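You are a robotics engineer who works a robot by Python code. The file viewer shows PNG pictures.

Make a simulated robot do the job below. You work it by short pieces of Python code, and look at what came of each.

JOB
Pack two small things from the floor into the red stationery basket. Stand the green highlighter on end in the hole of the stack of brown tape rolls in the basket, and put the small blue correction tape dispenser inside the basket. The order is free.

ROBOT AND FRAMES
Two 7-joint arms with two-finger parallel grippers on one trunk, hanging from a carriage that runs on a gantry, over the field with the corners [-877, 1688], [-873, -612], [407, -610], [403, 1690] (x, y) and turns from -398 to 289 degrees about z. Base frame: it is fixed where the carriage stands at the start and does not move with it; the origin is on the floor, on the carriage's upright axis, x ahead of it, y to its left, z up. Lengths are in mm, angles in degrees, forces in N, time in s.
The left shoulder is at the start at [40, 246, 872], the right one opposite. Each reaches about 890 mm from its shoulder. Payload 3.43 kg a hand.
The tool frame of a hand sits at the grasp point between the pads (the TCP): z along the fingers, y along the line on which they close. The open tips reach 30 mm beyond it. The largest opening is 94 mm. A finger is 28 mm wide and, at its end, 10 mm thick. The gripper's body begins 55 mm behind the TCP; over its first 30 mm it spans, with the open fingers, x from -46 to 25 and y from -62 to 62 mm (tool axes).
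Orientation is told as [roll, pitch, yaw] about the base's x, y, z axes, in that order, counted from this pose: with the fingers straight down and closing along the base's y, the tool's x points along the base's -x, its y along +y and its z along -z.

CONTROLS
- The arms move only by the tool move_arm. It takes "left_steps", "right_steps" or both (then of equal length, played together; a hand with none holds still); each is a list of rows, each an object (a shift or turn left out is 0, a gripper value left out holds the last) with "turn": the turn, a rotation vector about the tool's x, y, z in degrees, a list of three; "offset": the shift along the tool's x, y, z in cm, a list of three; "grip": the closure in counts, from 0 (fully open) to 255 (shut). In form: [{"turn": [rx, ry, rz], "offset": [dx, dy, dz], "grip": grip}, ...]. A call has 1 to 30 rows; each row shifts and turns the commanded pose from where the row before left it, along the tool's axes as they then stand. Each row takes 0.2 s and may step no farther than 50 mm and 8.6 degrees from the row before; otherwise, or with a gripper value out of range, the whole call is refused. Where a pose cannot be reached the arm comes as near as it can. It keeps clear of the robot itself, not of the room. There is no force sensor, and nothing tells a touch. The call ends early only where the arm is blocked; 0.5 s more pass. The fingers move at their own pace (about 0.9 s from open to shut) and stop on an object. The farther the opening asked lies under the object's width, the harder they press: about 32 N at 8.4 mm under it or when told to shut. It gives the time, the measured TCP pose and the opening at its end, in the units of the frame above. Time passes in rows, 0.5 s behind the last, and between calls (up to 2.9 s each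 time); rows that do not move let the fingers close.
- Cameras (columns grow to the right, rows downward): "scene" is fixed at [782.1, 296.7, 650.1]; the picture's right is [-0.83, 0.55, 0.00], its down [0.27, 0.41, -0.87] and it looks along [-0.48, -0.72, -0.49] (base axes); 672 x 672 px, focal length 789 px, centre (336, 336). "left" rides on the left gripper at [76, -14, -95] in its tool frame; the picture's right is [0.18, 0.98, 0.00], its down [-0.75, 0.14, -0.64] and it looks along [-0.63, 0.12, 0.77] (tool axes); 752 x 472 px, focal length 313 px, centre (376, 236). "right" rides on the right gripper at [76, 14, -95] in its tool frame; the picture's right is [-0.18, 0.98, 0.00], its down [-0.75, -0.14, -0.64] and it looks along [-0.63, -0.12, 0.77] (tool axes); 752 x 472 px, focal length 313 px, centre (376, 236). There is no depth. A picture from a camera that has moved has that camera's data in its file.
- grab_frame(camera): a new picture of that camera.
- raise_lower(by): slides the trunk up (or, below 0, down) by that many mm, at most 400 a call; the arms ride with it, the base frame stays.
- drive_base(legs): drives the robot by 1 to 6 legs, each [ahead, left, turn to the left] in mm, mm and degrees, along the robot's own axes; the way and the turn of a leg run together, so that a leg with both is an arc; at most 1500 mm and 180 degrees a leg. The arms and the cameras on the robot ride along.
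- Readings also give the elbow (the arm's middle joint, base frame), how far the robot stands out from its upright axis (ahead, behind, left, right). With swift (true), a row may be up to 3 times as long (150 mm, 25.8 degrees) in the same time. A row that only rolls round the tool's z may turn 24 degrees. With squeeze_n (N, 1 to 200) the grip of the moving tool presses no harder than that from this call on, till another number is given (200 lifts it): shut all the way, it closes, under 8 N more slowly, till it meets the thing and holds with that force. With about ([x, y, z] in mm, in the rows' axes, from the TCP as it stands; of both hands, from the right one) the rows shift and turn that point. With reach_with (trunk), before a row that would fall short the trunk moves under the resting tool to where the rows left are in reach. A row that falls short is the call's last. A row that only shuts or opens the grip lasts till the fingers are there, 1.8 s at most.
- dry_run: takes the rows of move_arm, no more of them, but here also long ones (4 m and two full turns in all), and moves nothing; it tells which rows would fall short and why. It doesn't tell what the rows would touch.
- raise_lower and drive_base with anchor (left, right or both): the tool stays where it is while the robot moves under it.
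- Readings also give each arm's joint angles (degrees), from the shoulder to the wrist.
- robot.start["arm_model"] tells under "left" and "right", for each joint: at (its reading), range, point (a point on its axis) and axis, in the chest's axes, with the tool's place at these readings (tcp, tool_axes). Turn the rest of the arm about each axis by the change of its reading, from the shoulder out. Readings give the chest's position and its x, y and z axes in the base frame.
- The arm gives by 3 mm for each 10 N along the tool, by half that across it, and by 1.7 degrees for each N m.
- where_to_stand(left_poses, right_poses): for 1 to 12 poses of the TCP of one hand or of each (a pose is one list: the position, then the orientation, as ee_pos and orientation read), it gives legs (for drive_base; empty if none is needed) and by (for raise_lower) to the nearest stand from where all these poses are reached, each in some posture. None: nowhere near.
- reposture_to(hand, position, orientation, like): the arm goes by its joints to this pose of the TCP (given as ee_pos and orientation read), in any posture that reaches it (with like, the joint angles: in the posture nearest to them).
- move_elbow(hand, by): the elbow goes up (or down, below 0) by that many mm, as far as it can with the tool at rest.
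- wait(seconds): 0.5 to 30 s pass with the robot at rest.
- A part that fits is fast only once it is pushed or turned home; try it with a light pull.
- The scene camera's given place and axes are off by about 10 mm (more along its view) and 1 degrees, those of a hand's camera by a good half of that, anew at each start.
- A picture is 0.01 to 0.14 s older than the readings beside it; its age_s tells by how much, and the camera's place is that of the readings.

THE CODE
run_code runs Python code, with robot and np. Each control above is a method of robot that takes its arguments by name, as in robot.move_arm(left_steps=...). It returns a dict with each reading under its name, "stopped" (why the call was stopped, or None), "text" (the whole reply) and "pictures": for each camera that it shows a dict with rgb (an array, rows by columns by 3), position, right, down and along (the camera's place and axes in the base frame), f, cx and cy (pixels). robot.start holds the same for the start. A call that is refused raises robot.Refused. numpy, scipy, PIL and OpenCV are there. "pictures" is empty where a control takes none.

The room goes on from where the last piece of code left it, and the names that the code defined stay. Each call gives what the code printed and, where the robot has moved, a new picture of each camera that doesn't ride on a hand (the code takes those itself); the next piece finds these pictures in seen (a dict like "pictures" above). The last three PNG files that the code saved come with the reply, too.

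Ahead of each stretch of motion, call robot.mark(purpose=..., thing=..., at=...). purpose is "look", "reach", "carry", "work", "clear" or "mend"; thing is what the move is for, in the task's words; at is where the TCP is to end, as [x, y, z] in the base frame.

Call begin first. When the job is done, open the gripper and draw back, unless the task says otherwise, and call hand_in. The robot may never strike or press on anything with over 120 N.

Request:
begin()

```text
The code runs in /workdir/runs/start0.
t: 0.0
left_ee_pos: [321.3, -6.7, 285.3]
left_orientation: [0.0, -0.1, 0.0]
left_gripper_width: 94.0
left_joint angles: [-1.7, 1.2, -42.3, 88.0, 3.1, -86.0, 39.2]
left_elbow: [50.7, 230.5, 533.9]
right_ee_pos: [315.1, -426.0, 280.7]
right_orientation: [0.0, 0.0, 0.0]
right_gripper_width: 94.3
right_joint angles: [-6.6, 46.9, -12.8, 87.7, -66.3, -41.9, 81.1]
right_elbow: [41.5, -489.0, 632.8]
trunk travel left (down, up): [-25.0, 756.0]
robot x, y, heading: [-2.2, -0.1, 0.1]
stands out: [375.0, 94.0, 318.0, 564.0]
chest position: [-0.7, -0.8, 871.5]
chest axes: [[1.0, 0.0, 0.0], [0.0, 1.0, 0.0], [0.0, 0.0, 1.0]]
at 0 s; pictures: scene
```

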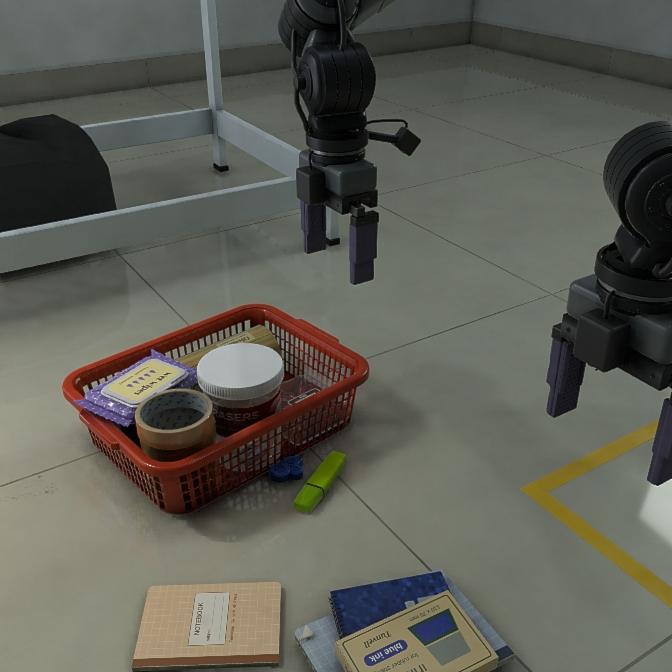

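```python
from PIL import Image
import json
print({k:v for k,v in robot.start.items() if k not in('pictures','text')})
P={}
for c in ['scene','left','right']:
    r=robot.grab_frame(camera=c)
    p=r['pictures'][c]
    P[c]=p
    print(c,{k:v for k,v in p.items() if k!='rgb'})
    Image.fromarray(p['rgb']).save(f'{c}0.png')
im=Image.fromarray(P['scene']['rgb']).crop((40,280,400,540)).resize((1440,1040),Image.LANCZOS); im.save('scene0.png')
```

```text
{'stopped': None, 't': 0.0, 'left_ee_pos': [321.3, -6.7, 285.3], 'left_orientation': [0.0, -0.1, 0.0], 'left_gripper_width': 94.0, 'left_joint angles': [-1.7, 1.2, -42.3, 88.0, 3.1, -86.0, 39.2], 'left_elbow': [50.7, 230.5, 533.9], 'right_ee_pos': [315.1, -426.0, 280.7], 'right_orientation': [0.0, 0.0, 0.0], 'right_gripper_width': 94.3, 'right_joint angles': [-6.6, 46.9, -12.8, 87.7, -66.3, -41.9, 81.1], 'right_elbow': [41.5, -489.0, 632.8], 'trunk travel left (down, up)': [-25.0, 756.0], 'robot x, y, heading': [-2.2, -0.1, 0.1], 'stands out': [375.0, 94.0, 318.0, 564.0], 'chest position': [-0.7, -0.8, 871.5], 'chest axes': [[1.0, 0.0, 0.0], [0.0, 1.0, 0.0], [0.0, 0.0, 1.0]], 'arm_model': {'left': {'at': [-1.66, 1.21, -42.32, 88.02, 3.12, -85.98, 39.22], 'range': [[-66.0, 170.0], [-23.0, 147.0], [-147.0, 147.0], [2.0, 144.0], [-84.0, 84.0], [-115.0, 115.0], [-172.0, 172.0]], 'point': [[40.0, 173.2, 0.0], [40.0, 246.2, 0.0], [37.1, 248.3, -101.6], [53.3, 232.3, -339.7], [260.3, 43.5, -390.7], [320.7, -5.8, -396.2], [320.7, -5.8, -451.2]], 'axis': [[0.0, -1.0, 0.0], [0.9996, 0.0, -0.0289], [0.0289, -0.0212, 0.9994], [-0.6734, -0.7392, 0.0038], [0.0544, -0.0444, 0.9975], [-0.6322, -0.7748, 0.0], [0.0001, -0.0001, 1.0]], 'slides': [False, False, False, False, False, False, False], 'tcp': [320.6, -5.8, -586.2], 'tool_axes': [[-1.0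, 0.0, 0.0001], [0.0, 1.0, 0.0001], [-0.0001, 0.0001, -1.0]]}, 'right': {'at': [-6.61, 46.86, -12.81, 87.75, -66.29, -41.93, 81.07], 'range': [[-66.0, 170.0], [-23.0, 147.0], [-147.0, 147.0], [2.0, 144.0], [-84.0, 84.0], [-115.0, 115.0], [-172.0, 172.0]], 'point': [[40.0, -173.2, 0.0], [40.0, -246.2, 0.0], [32.0, -320.3, -69.0], [43.0, -488.7, -238.6], [307.2, -476.9, -344.3], [315.3, -425.3, -402.4], [315.3, -425.4, -457.4]], 'axis': [[0.0, -1.0, 0.0], [-0.9933, 0.0, 0.1151], [-0.0787, -0.7297, -0.6792], [0.3021, -0.6667, 0.6813], [-0.116, -0.7351, -0.6679], [0.9878, -0.1556, -0.0002], [-0.0003, -0.0003, -1.0]], 'slides': [False, False, False, False, False, False, False], 'tcp': [315.3, -425.4, -592.4], 'tool_axes': [[-1.0, 0.0003, 0.0003], [0.0003, 1.0, -0.0003], [-0.0003, -0.0003, -1.0]]}}}
scene {'position': array([782.1, 296.7, 650.1]), 'right': array([-0.8326,  0.5539,  0.    ]), 'down': array([ 0.2727,  0.4099, -0.8704]), 'along': array([-0.4821, -0.7247, -0.4923]), 'f': 789.2, 'cx': 336.0, 'cy': 336.0, 'age_s': 0.039}
left {'position': array([244.8, -20.2, 379.9]), 'right': array([-0.1839,  0.9829,  0.    ]), 'down': array([0.7537, 0.141 , 0.642 ]), 'along': array([ 0.631 ,  0.1181, -0.7667]), 'f': 312.8, 'cx': 376.0, 'cy': 236.0, 'age_s': 0.047}
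right {'position': array([ 238.7, -412.1,  375.2]), 'right': array([1.826e-01, 9.831e-01, 8.000e-04]), 'down': array([ 0.7531, -0.1403,  0.6428]), 'along': array([ 0.6321, -0.1168, -0.766 ]), 'f': 312.8, 'cx': 376.0, 'cy': 236.0, 'age_s': 0.055}
at 0 s; pictures: left0.png, right0.png, scene0.png
```

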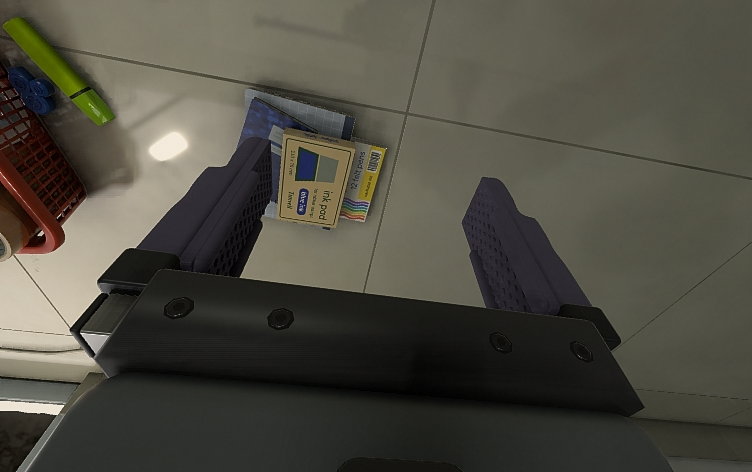

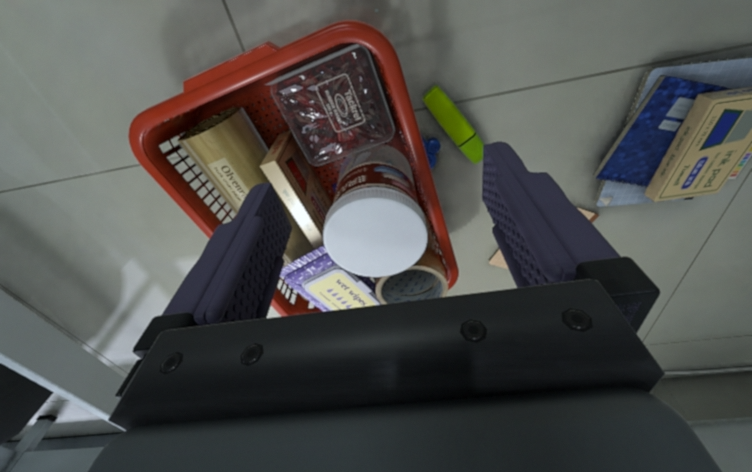

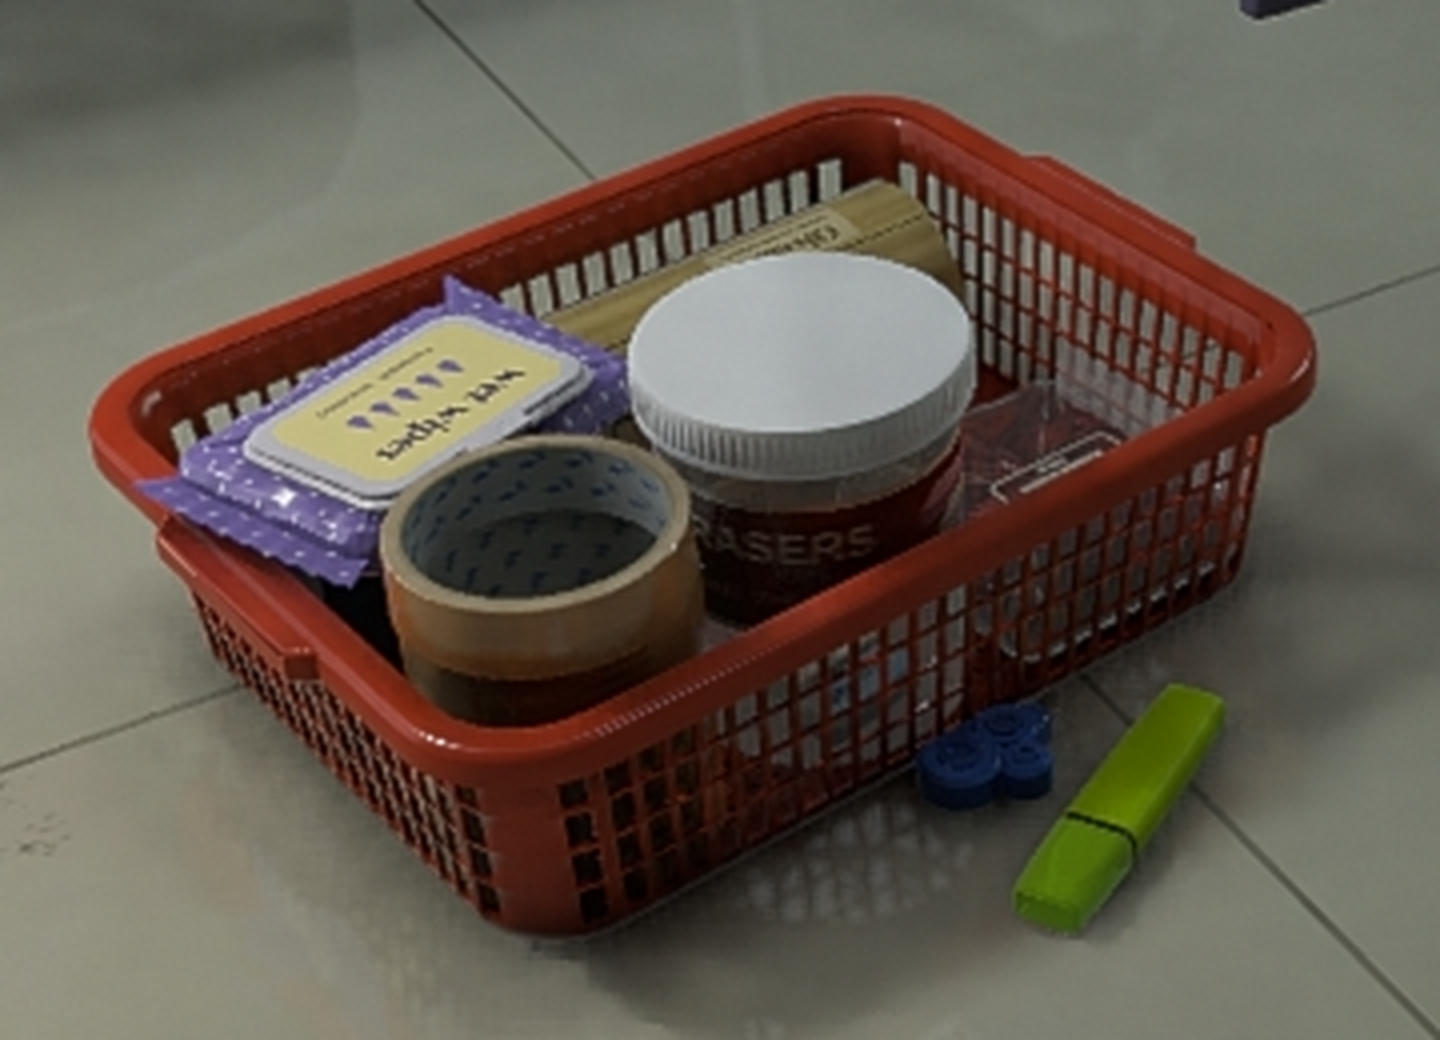

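```python
from PIL import ImageDraw
def zoom(p,box,s,name,grid=20,gain=1.0):
    a=np.clip(255*(p['rgb']/255.)**(1/gain),0,255).astype(np.uint8)
    im=Image.fromarray(a).crop(box).resize(((box[2]-box[0])*s,(box[3]-box[1])*s),Image.BICUBIC)
    d=ImageDraw.Draw(im)
    if grid:
        for x in range((box[0]//grid+1)*grid,box[2],grid):
            d.line([( (x-box[0])*s,0),((x-box[0])*s,10)],fill=(255,255,0)); d.text(((x-box[0])*s+2,10),str(x),fill=(255,255,0))
        for y in range((box[1]//grid+1)*grid,box[3],grid):
            d.line([(0,(y-box[1])*s),(10,(y-box[1])*s)],fill=(255,255,0)); d.text((12,(y-box[1])*s-4),str(y),fill=(255,255,0))
    im.save(name); return im
def ray(p,u,v):
    d=p['along']+p['right']*(u-p['cx'])/p['f']+p['down']*(v-p['cy'])/p['f']
    return np.array(p['position'],float),d/np.linalg.norm(d)
def onz(p,u,v,z):
    o,d=ray(p,u,v); return o+d*(z-o[2])/d[2]
def proj(p,X):
    X=np.asarray(X,float)-p['position']; z=X@p['along']
    return np.stack([p['cx']+p['f']*(X@p['right'])/z,p['cy']+p['f']*(X@p['down'])/z],-1)
def tri(*obs):
    A=np.zeros((3,3));b=np.zeros(3)
    for p,u,v in obs:
        o,d=ray(p,u,v); M=np.eye(3)-np.outer(d,d); A+=M;b+=M@o
    X=np.linalg.solve(A,b)
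    return X,[np.round(proj(p,X)-[u,v],1) for p,u,v in obs]
zoom(P['scene'],(250,430,370,530),10,'a.png',10,1.4)
zoom(P['left'],(0,0,140,140),8,'b.png',10,1.4)
zoom(P['right'],(240,10,500,320),4,'c.png',20,1.4)
```

```text
at 0 s; pictures: a.png, b.png, c.png
```

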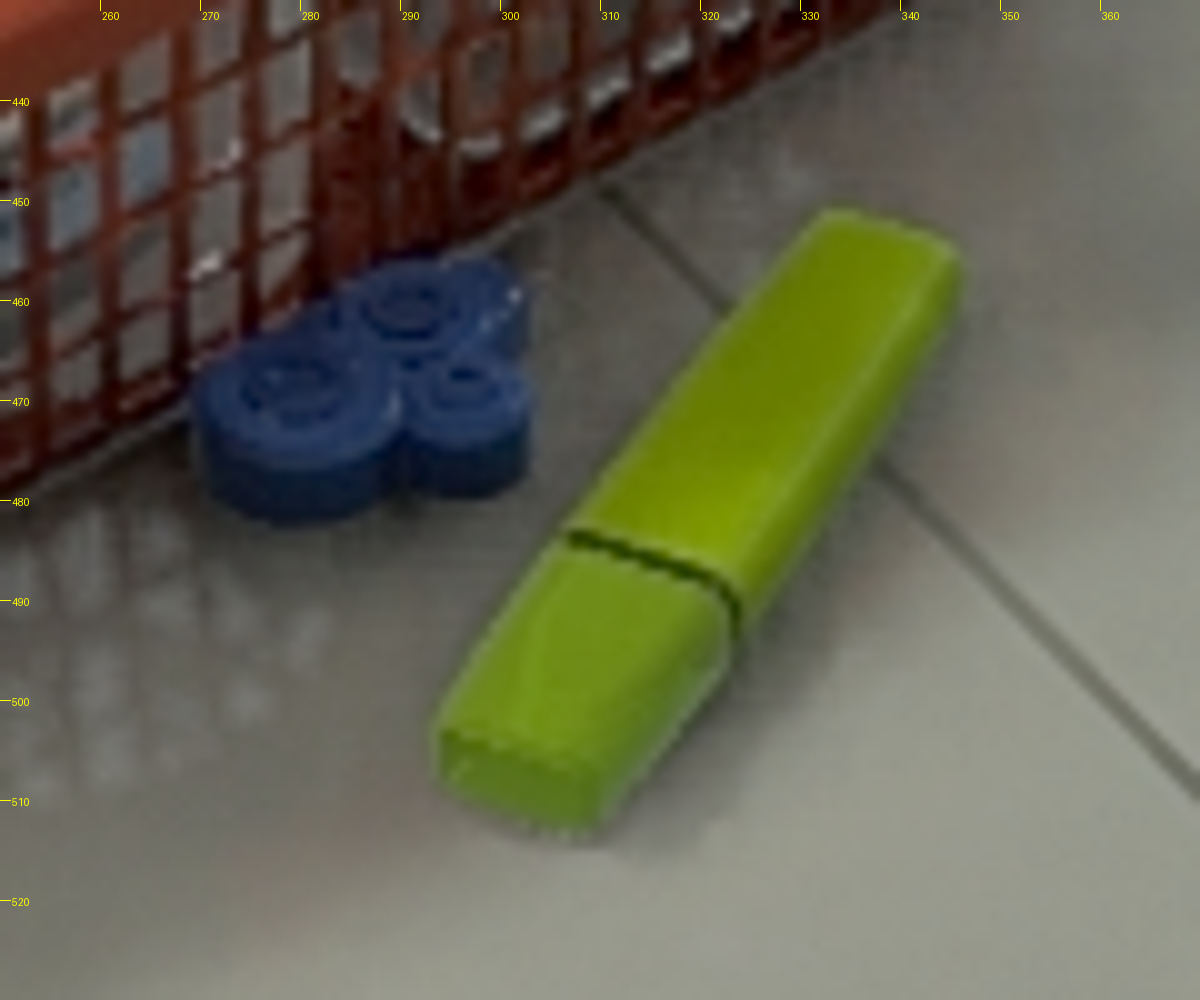

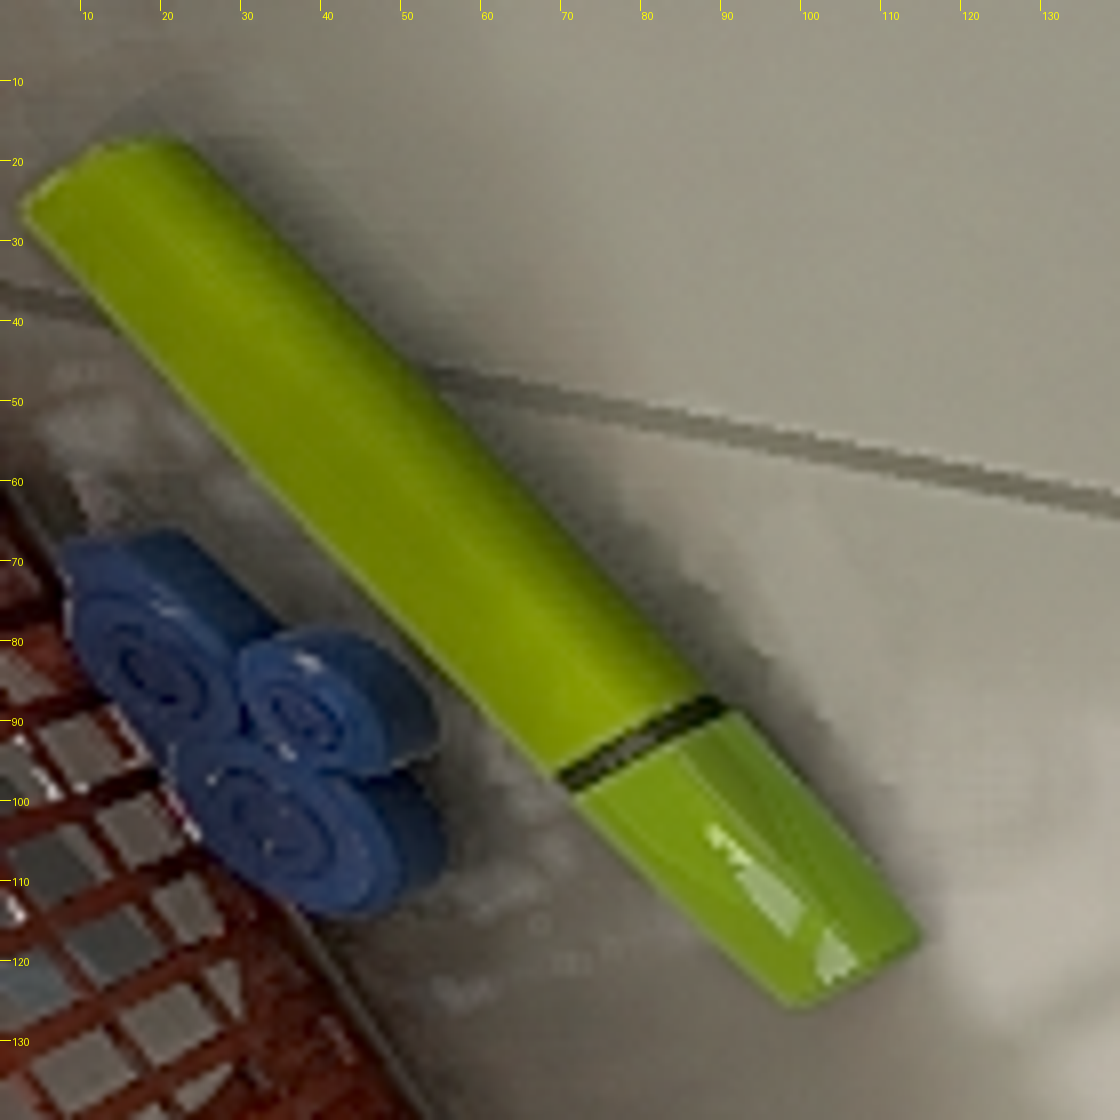

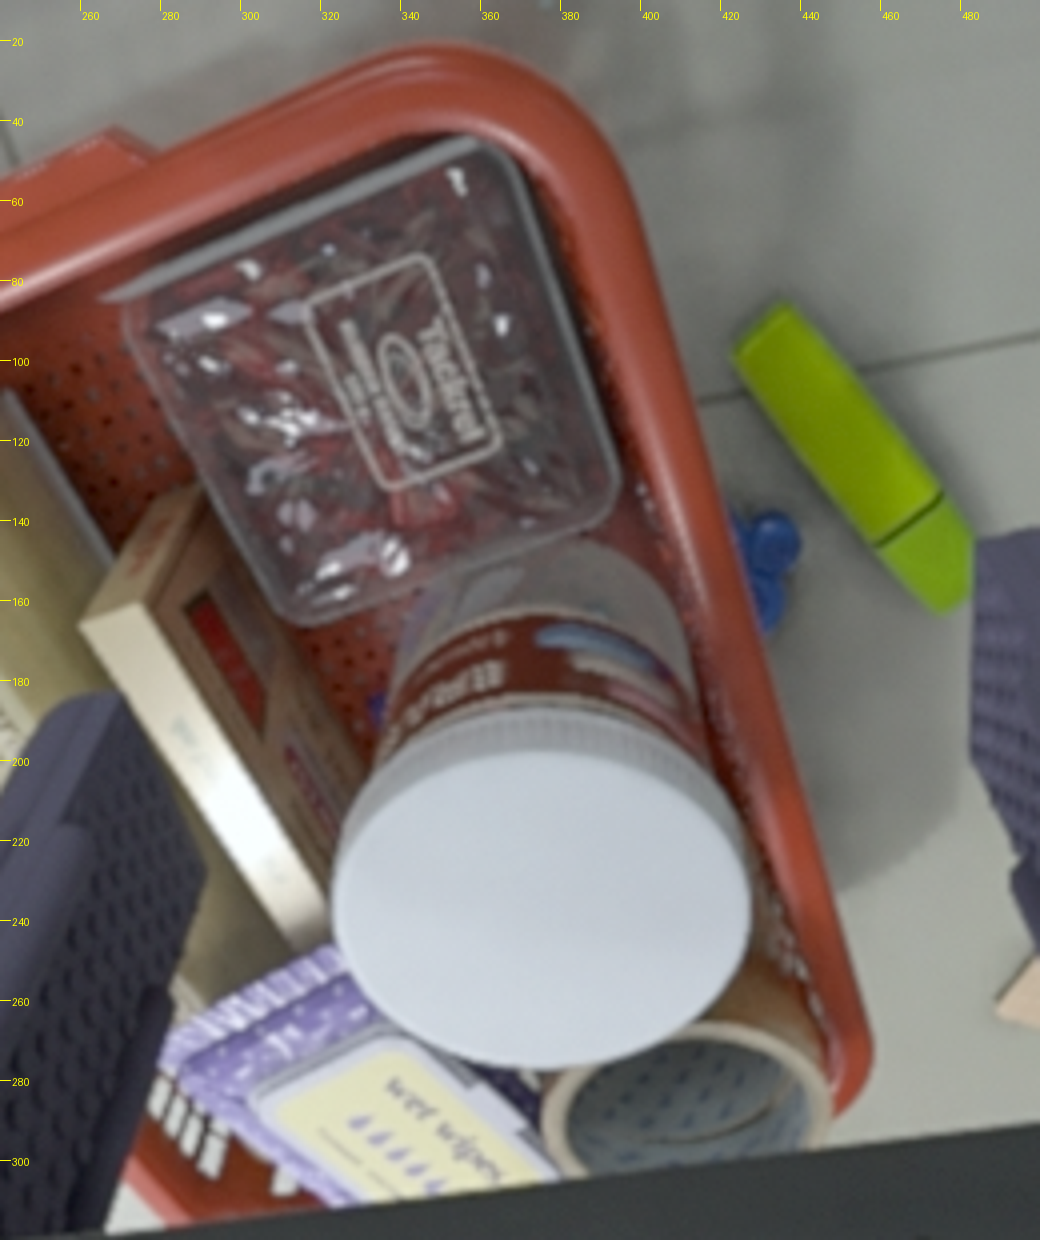

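```python
S,L,R=P['scene'],P['left'],P['right']
np.set_printoptions(precision=1,suppress=True)
print('seam',tri((S,314,485.5),(L,77,94),(R,467,140)))
print('seam',tri((S,314,485.5),(L,77,94)),tri((S,314,485.5),(R,467,140)),tri((L,77,94),(R,467,140)))
print('small',tri((S,296.3,467.5),(L,38,89.5),(R,433,146)))
print('A',tri((S,279.7,468.5),(L,35,103)))
print('B',tri((S,291,460.5),(L,20,84.5)))
for n,p,pts in [('S',S,[(338.5,453),(314,485.5),(301,505),(296.3,467.5),(279.7,468.5),(291,460.5)]),('L',L,[(9,22),(77,94),(103,124),(38,89.5),(35,103),(20,84.5)]),('R',R,[(430,93),(467,140),(481,159),(433,146)])]:
    print(n,[onz(p,*q,14) for q in pts])
zoom(S,(50,290,230,530),6,'a.png',10,1.4)
zoom(S,(210,290,390,490),6,'b.png',10,1.4)
zoom(L,(0,40,160,300),5,'c.png',10,1.4)
```

```text
seam (array([ 401.5, -329.3,   23.3]), [array([-2.9,  5. ]), array([-10.8,  -1.9]), array([ 4.6, -3.4])])
seam (array([ 400.2, -319.3,   31.2]), [array([2.4, 4.2]), array([-6.6,  0.9])]) (array([ 399.1, -333.3,   28.3]), [array([-3.1, -0.8]), array([ 2. , -2.9])]) (array([ 409.6, -331.4,    8.7]), [array([0.1, 1.6]), array([-0.1, -1.4])])
small (array([ 402.5, -368.7,   24.1]), [array([-2.9,  5.2]), array([-12.9,  -3.4]), array([ 4.5, -2.3])])
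A (array([ 418.8, -368.6,   31.1]), [array([2.2, 4.5]), array([-7.5,  0.9])])
B (array([ 400.2, -372.9,   32.6]), [array([2.1, 4.3]), array([-7.8,  0.7])])
S [array([ 327.2, -381.2,   14. ]), array([ 387.9, -344.5,   14. ]), array([ 419.6, -323.3,   14. ]), array([ 388.1, -386.2,   14. ]), array([ 406.6, -396.2,   14. ]), array([ 386.5, -402. ,   14. ])]
L [array([ 345.3, -363.5,   14. ]), array([ 405.5, -326.4,   14. ]), array([ 436.3, -310.3,   14. ]), array([ 408.2, -366.4,   14. ]), array([ 424.6, -376.8,   14. ]), array([ 406.2, -383.1,   14. ])]
R [array([ 347.5, -372.2,   14. ]), array([ 409. , -332.5,   14. ]), array([ 437.3, -315.3,   14. ]), array([ 409.2, -373.1,   14. ])]
at 0 s; pictures: a.png, b.png, c.png
```

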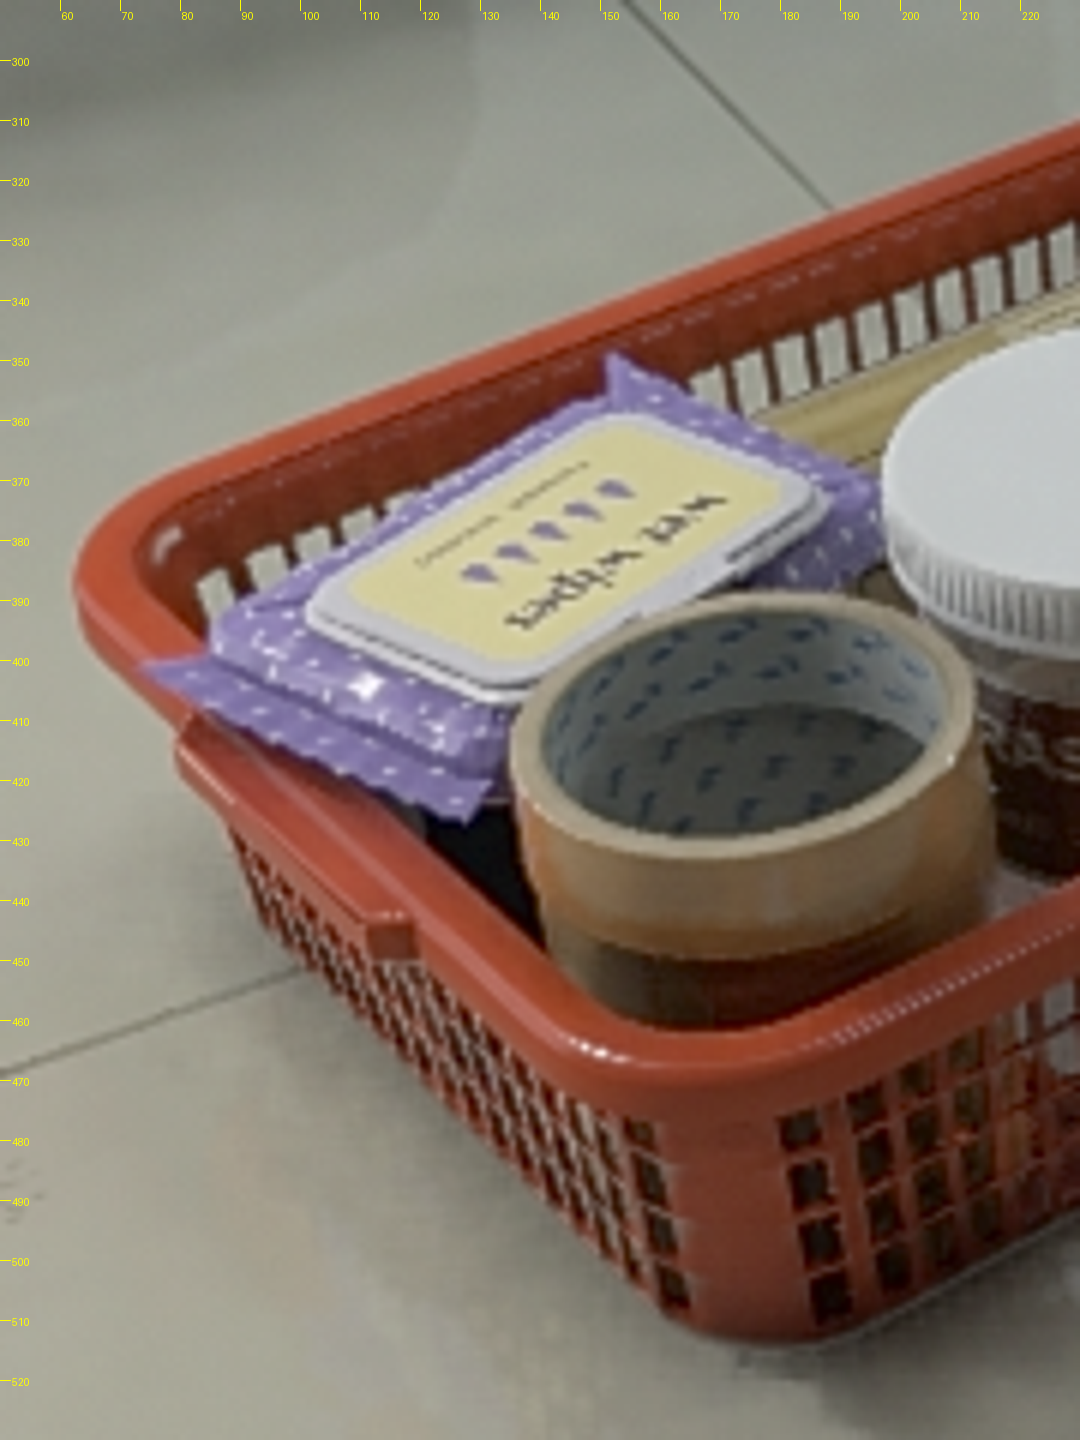

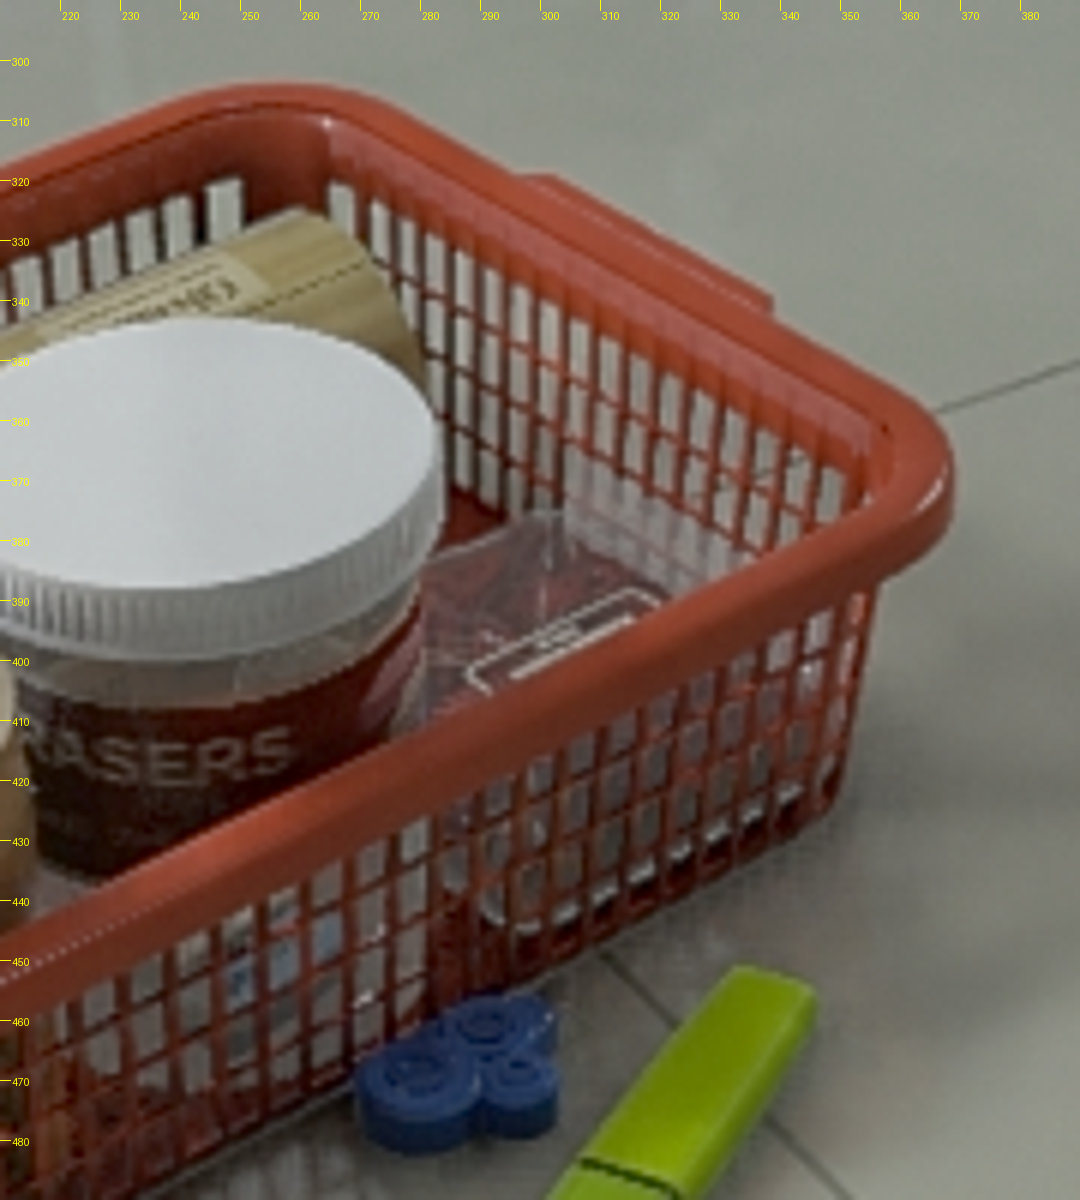

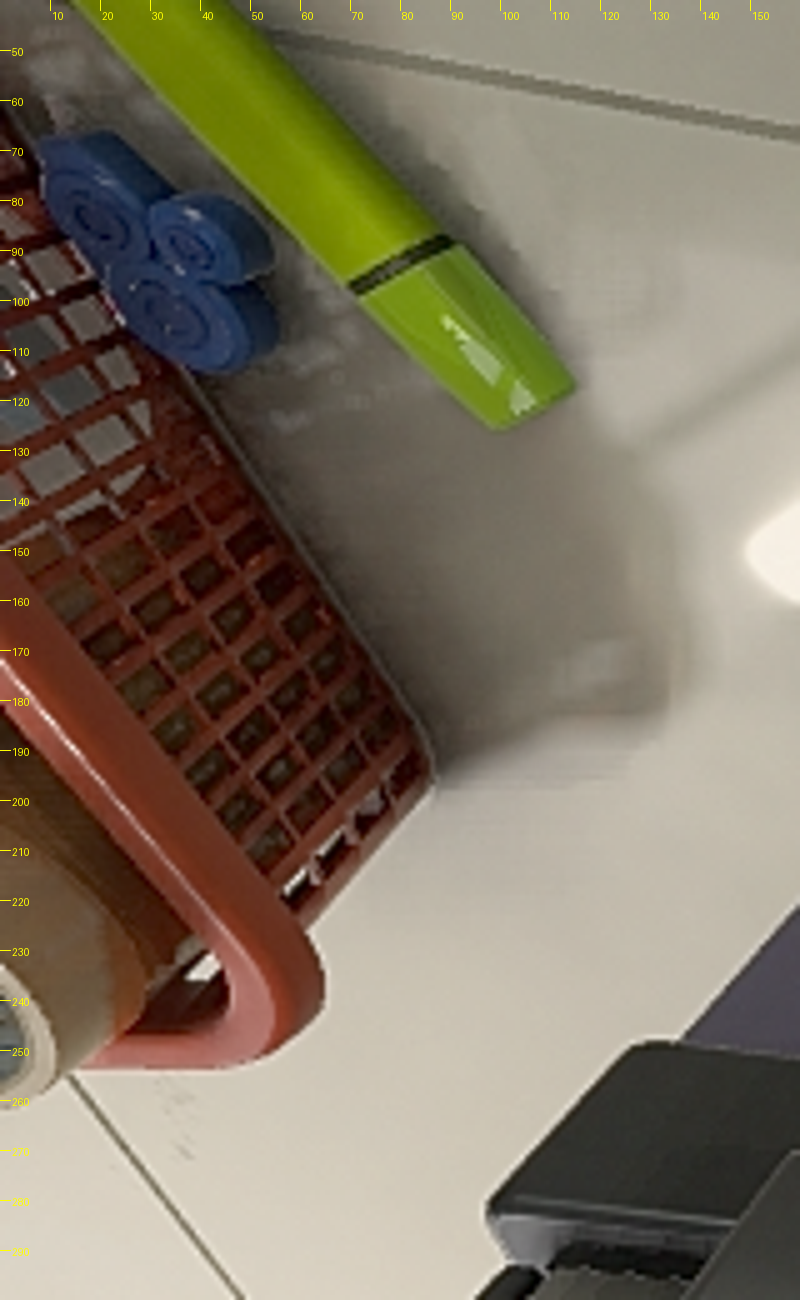

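```python
zoom(S,(285,150,425,300),8,'a.png',10,1.8)
zoom(S,(530,300,672,500),6,'b.png',10,1.8)
zoom(S,(280,560,530,672),5,'c.png',10,1.2)
```

```text
at 0 s; pictures: a.png, b.png, c.png
```

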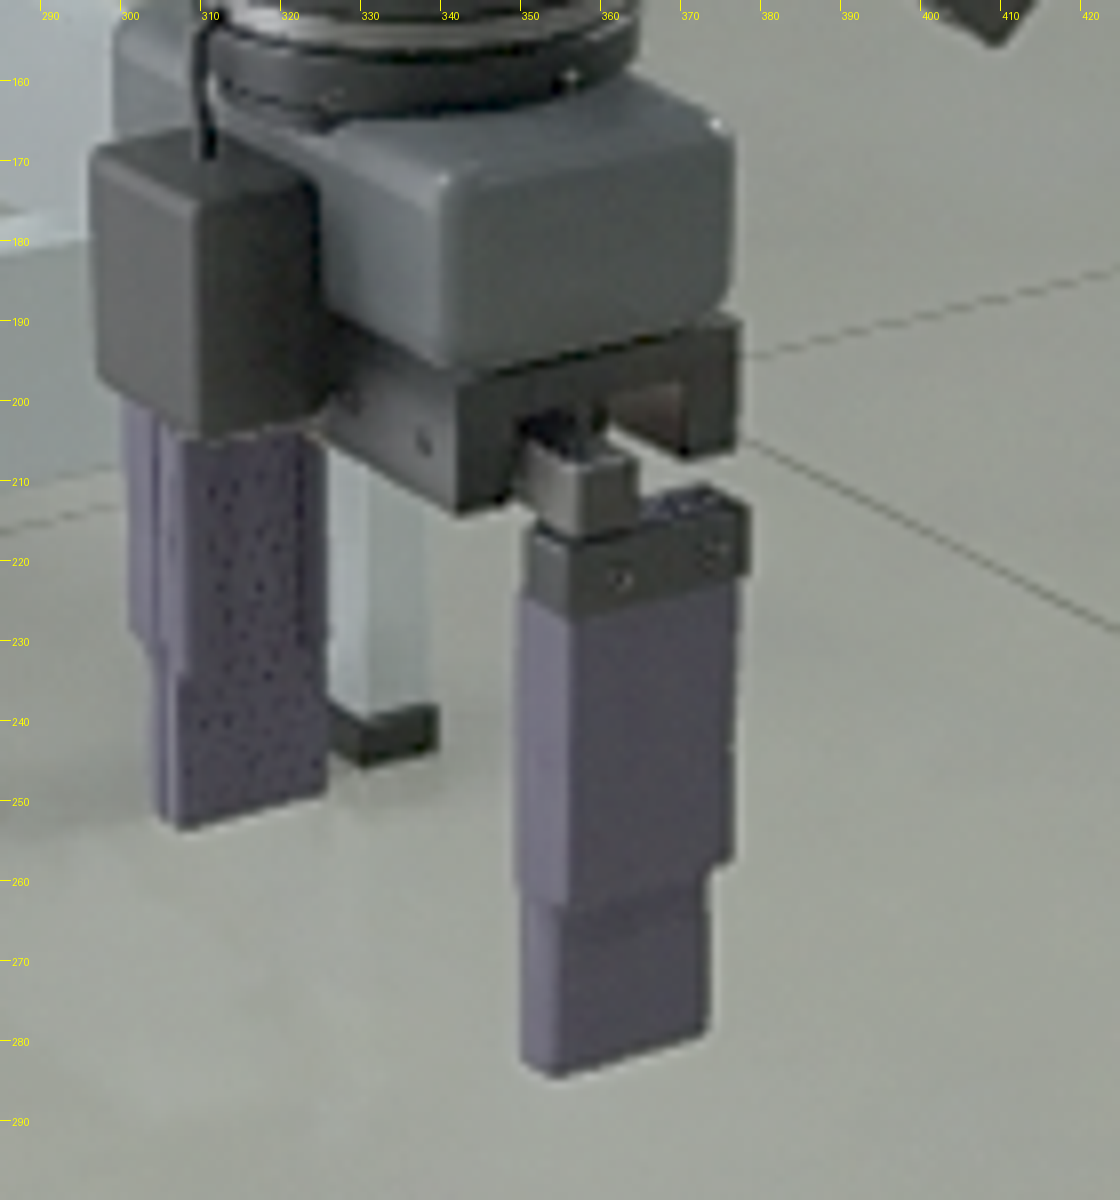

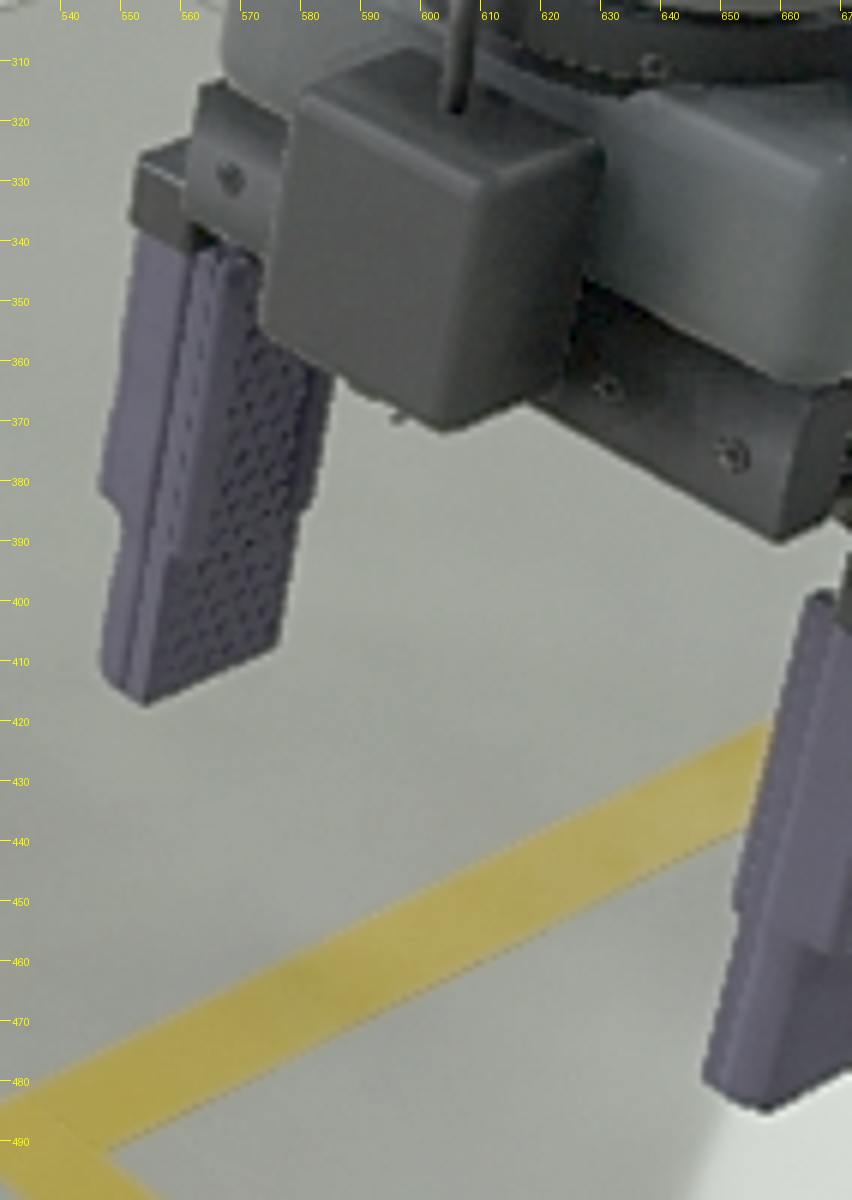

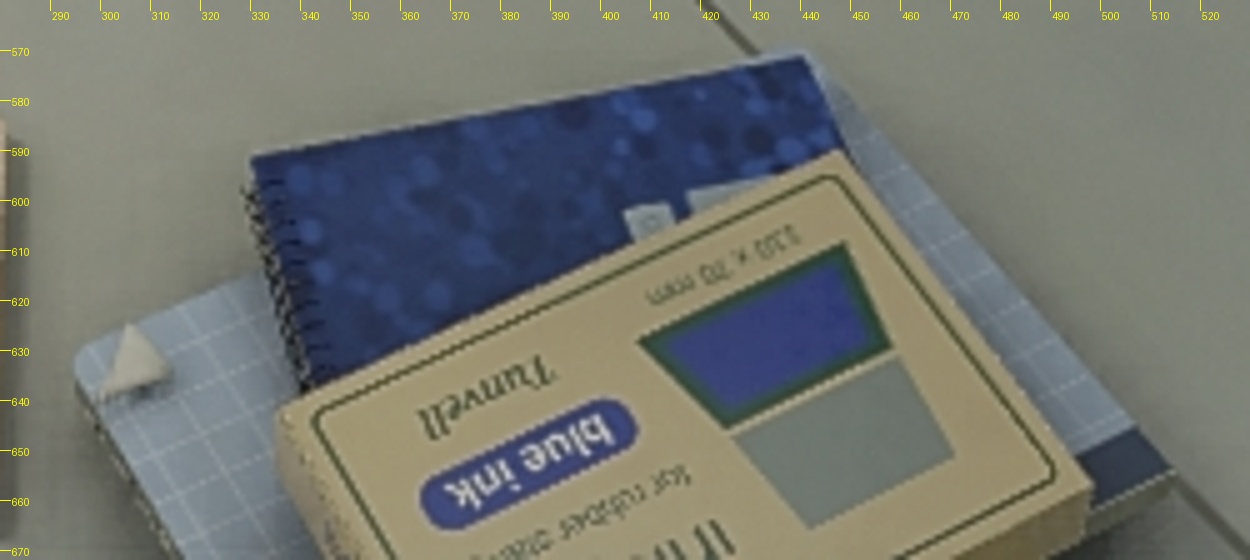

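```python
zoom(L,(220,75,420,245),6,'a.png',10,1.3)
zoom(R,(570,40,752,240),6,'b.png',10,1.3)
zoom(R,(110,10,330,230),5,'c.png',10,1.5)
```

```text
at 0 s; pictures: a.png, b.png, c.png
```

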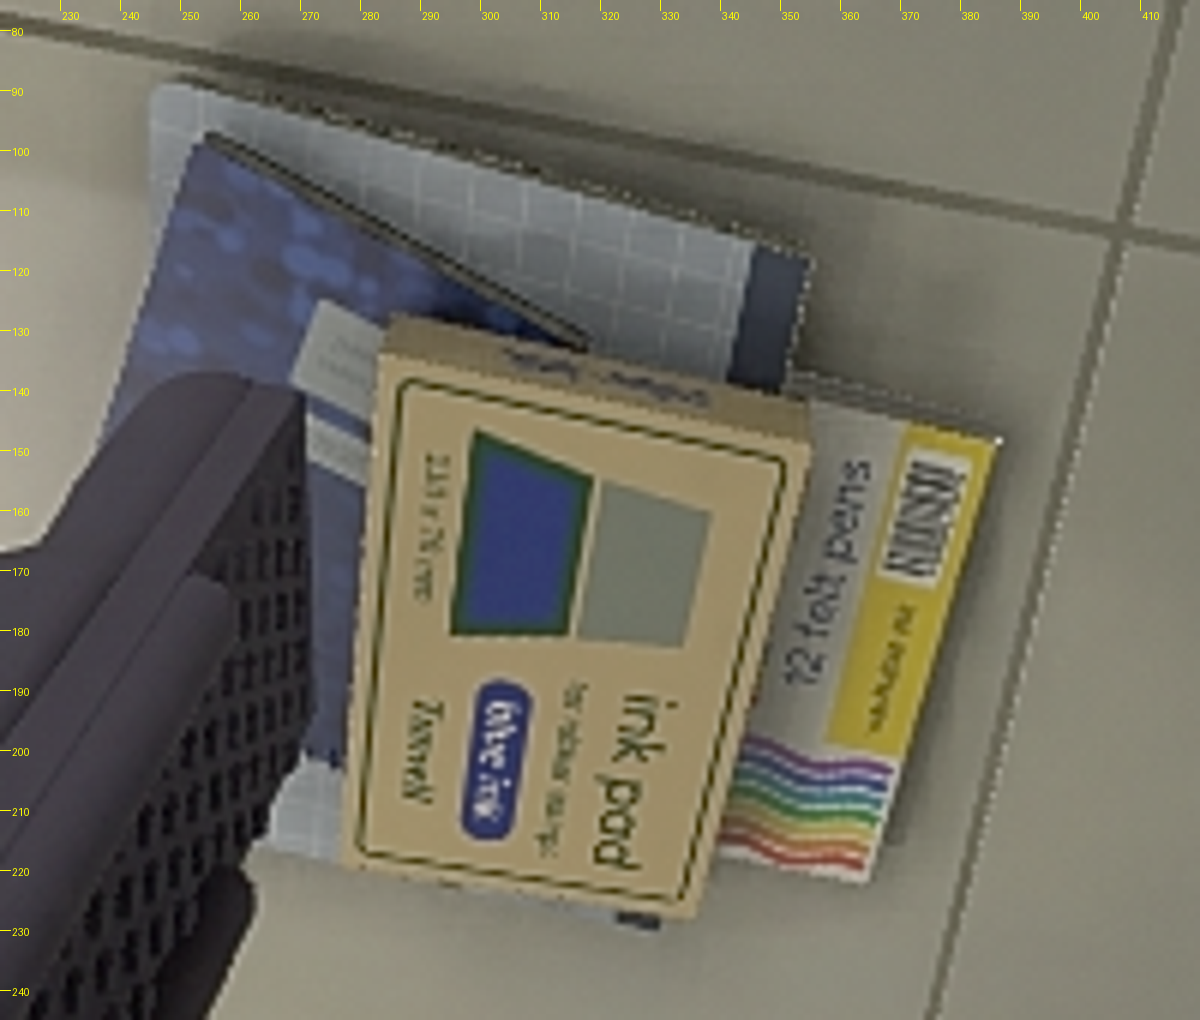

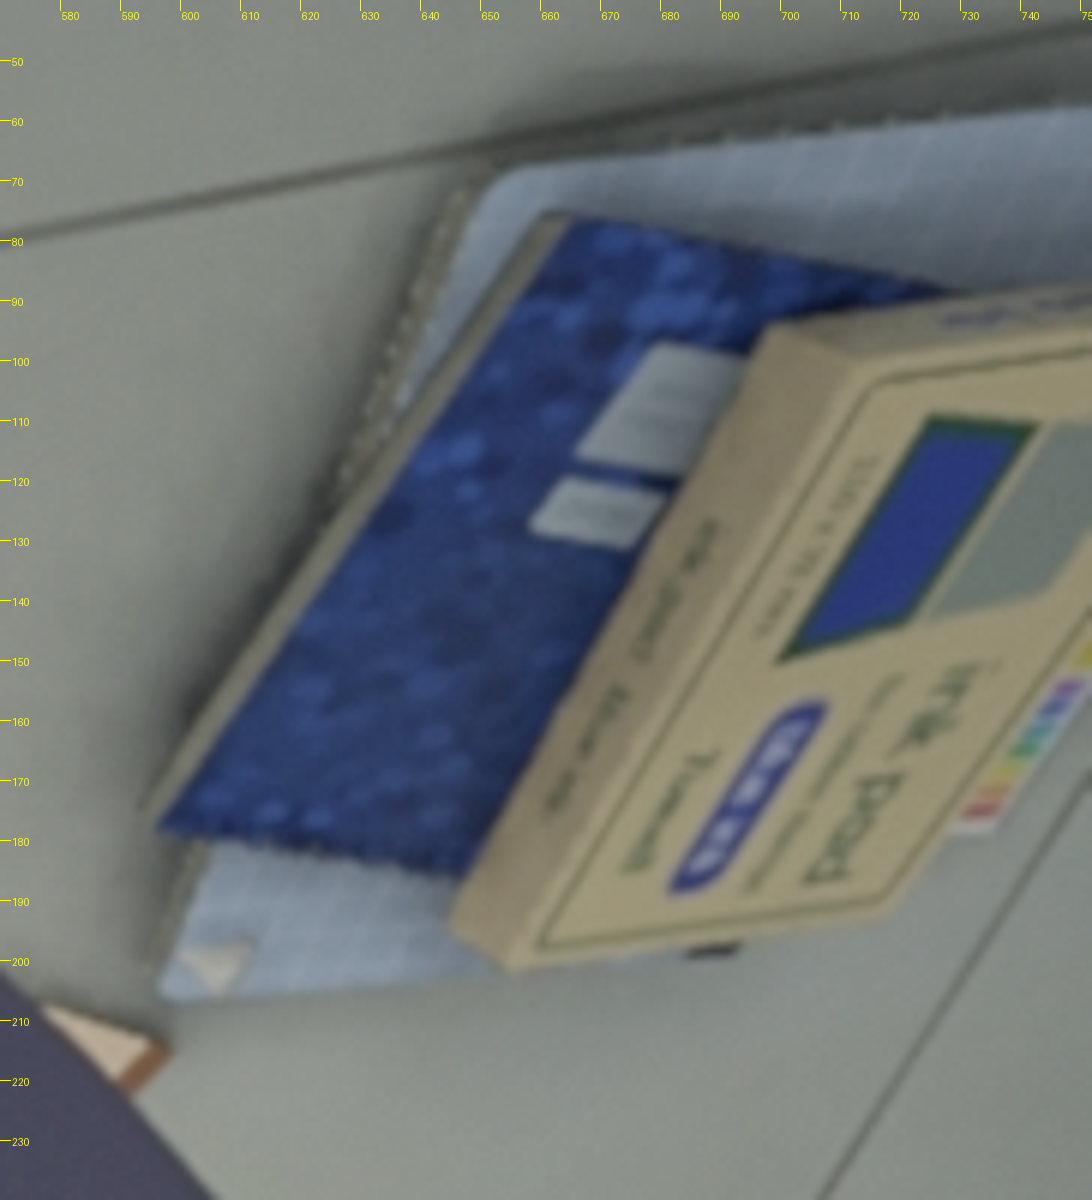

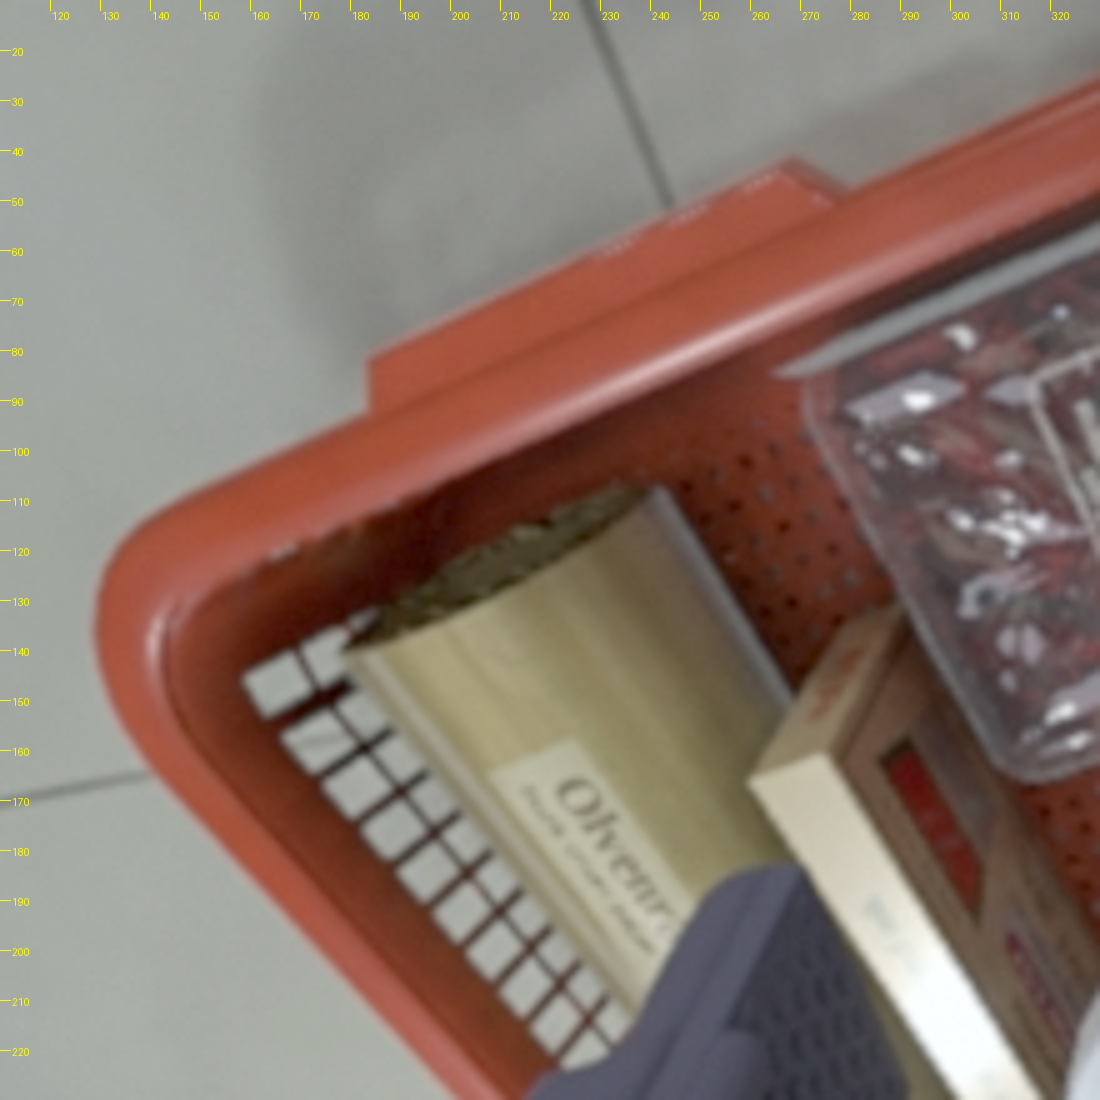

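```python
zoom(L,(450,160,550,260),8,'a.png',10,1.8)
zoom(R,(465,125,565,225),8,'b.png',10,1.8)
from scipy.ndimage import map_coordinates, gaussian_filter
def trace(p,a,b,n=8,w=5):
    g=gaussian_filter(p['rgb'].astype(float).mean(2),0.7)
    a=np.array(a,float);b=np.array(b,float);t=(b-a)/np.linalg.norm(b-a);nn=np.array([-t[1],t[0]])
    out=[]
    for s in np.linspace(0,1,n):
        c=a+(b-a)*s; ks=np.arange(-w,w+.01,.1)
        prof=np.mean([map_coordinates(g,[(c[1]+k*t[1]+ks*nn[1]-.5),(c[0]+k*t[0]+ks*nn[0]-.5)],order=3,mode='nearest') for k in range(-4,5)],0)
        prof=prof-np.linspace(prof[0],prof[-1],len(ks))
        out.append(c+nn*ks[np.argmin(prof)])
    return np.array(out)
seams={
 ('L','x0'):np.vstack([trace(L,(70,50),(220,79)),trace(L,(360,105),(740,177))]),
 ('L','y0'):np.vstack([trace(L,(434,10),(412,95),5),trace(L,(403,130),(365,285))]),
 ('L','y1'):trace(L,(18,262),(62,318),4),
 ('L','y2'):trace(L,(745,243),(632,337),4),
 ('R','x0'):np.vstack([trace(R,(8,190),(130,167),5),trace(R,(470,99),(630,68),5),trace(R,(690,57),(745,46),3)]),
 ('R','y1'):trace(R,(226,6),(241,44),4),
 ('R','y0'):trace(R,(747,175),(650,330),6),
 ('S','x0'):np.vstack([trace(S,(350,487),(422,562),6),trace(S,(125,260),(180,317),5)]),
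 ('S','y1'):np.vstack([trace(S,(8,483),(90,454),5),trace(S,(378,355),(540,298),6)]),
 ('S','x1'):trace(S,(390,210),(555,293),6),
}
for k,v in seams.items():
    print(k,np.array([onz(dict(S=S,L=L,R=R)[k[0]],*q,0)[:2] for q in v]).round(0).tolist())
```

```text
('L', 'x0') [[365.0, -327.0], [365.0, -306.0], [365.0, -285.0], [365.0, -264.0], [365.0, -242.0], [365.0, -220.0], [364.0, -197.0], [364.0, -175.0], [364.0, -17.0], [364.0, 49.0], [363.0, 117.0], [363.0, 189.0], [363.0, 263.0], [363.0, 341.0], [362.0, 423.0], [362.0, 508.0]]
('L', 'y0') [[261.0, 39.0], [279.0, 39.0], [298.0, 39.0], [319.0, 39.0], [342.0, 39.0], [384.0, 39.0], [413.0, 40.0], [446.0, 40.0], [482.0, 40.0], [522.0, 40.0], [567.0, 40.0], [618.0, 40.0], [676.0, 41.0]]
('L', 'y1') [[725.0, -548.0], [773.0, -548.0], [826.0, -548.0], [887.0, -547.0]]
('L', 'y2') [[467.0, 635.0], [540.0, 636.0], [628.0, 636.0], [736.0, 636.0]]
('R', 'x0') [[373.0, -959.0], [373.0, -909.0], [372.0, -860.0], [372.0, -813.0], [371.0, -767.0], [367.0, -326.0], [367.0, -282.0], [367.0, -239.0], [366.0, -197.0], [366.0, -156.0], [365.0, -98.0], [365.0, -72.0], [365.0, -46.0]]
('R', 'y1') [[236.0, -559.0], [246.0, -559.0], [257.0, -559.0], [268.0, -559.0]]
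('R', 'y0') [[535.0, 43.0], [587.0, 44.0], [647.0, 45.0], [718.0, 46.0], [803.0, 47.0], [907.0, 49.0]]
('S', 'x0') [[345.0, -331.0], [346.0, -298.0], [346.0, -267.0], [347.0, -238.0], [348.0, -210.0], [348.0, -183.0], [329.0, -1154.0], [330.0, -1075.0], [331.0, -1001.0], [333.0, -933.0], [334.0, -868.0]]
('S', 'y1') [[697.0, -575.0], [672.0, -574.0], [646.0, -574.0], [620.0, -574.0], [593.0, -574.0], [123.0, -572.0], [57.0, -572.0], [-12.0, -572.0], [-85.0, -571.0], [-162.0, -571.0], [-242.0, -570.0]]
('S', 'x1') [[-286.0, -1084.0], [-283.0, -959.0], [-280.0, -846.0], [-277.0, -744.0], [-275.0, -650.0], [-272.0, -565.0]]
at 0 s; pictures: a.png, b.png
```

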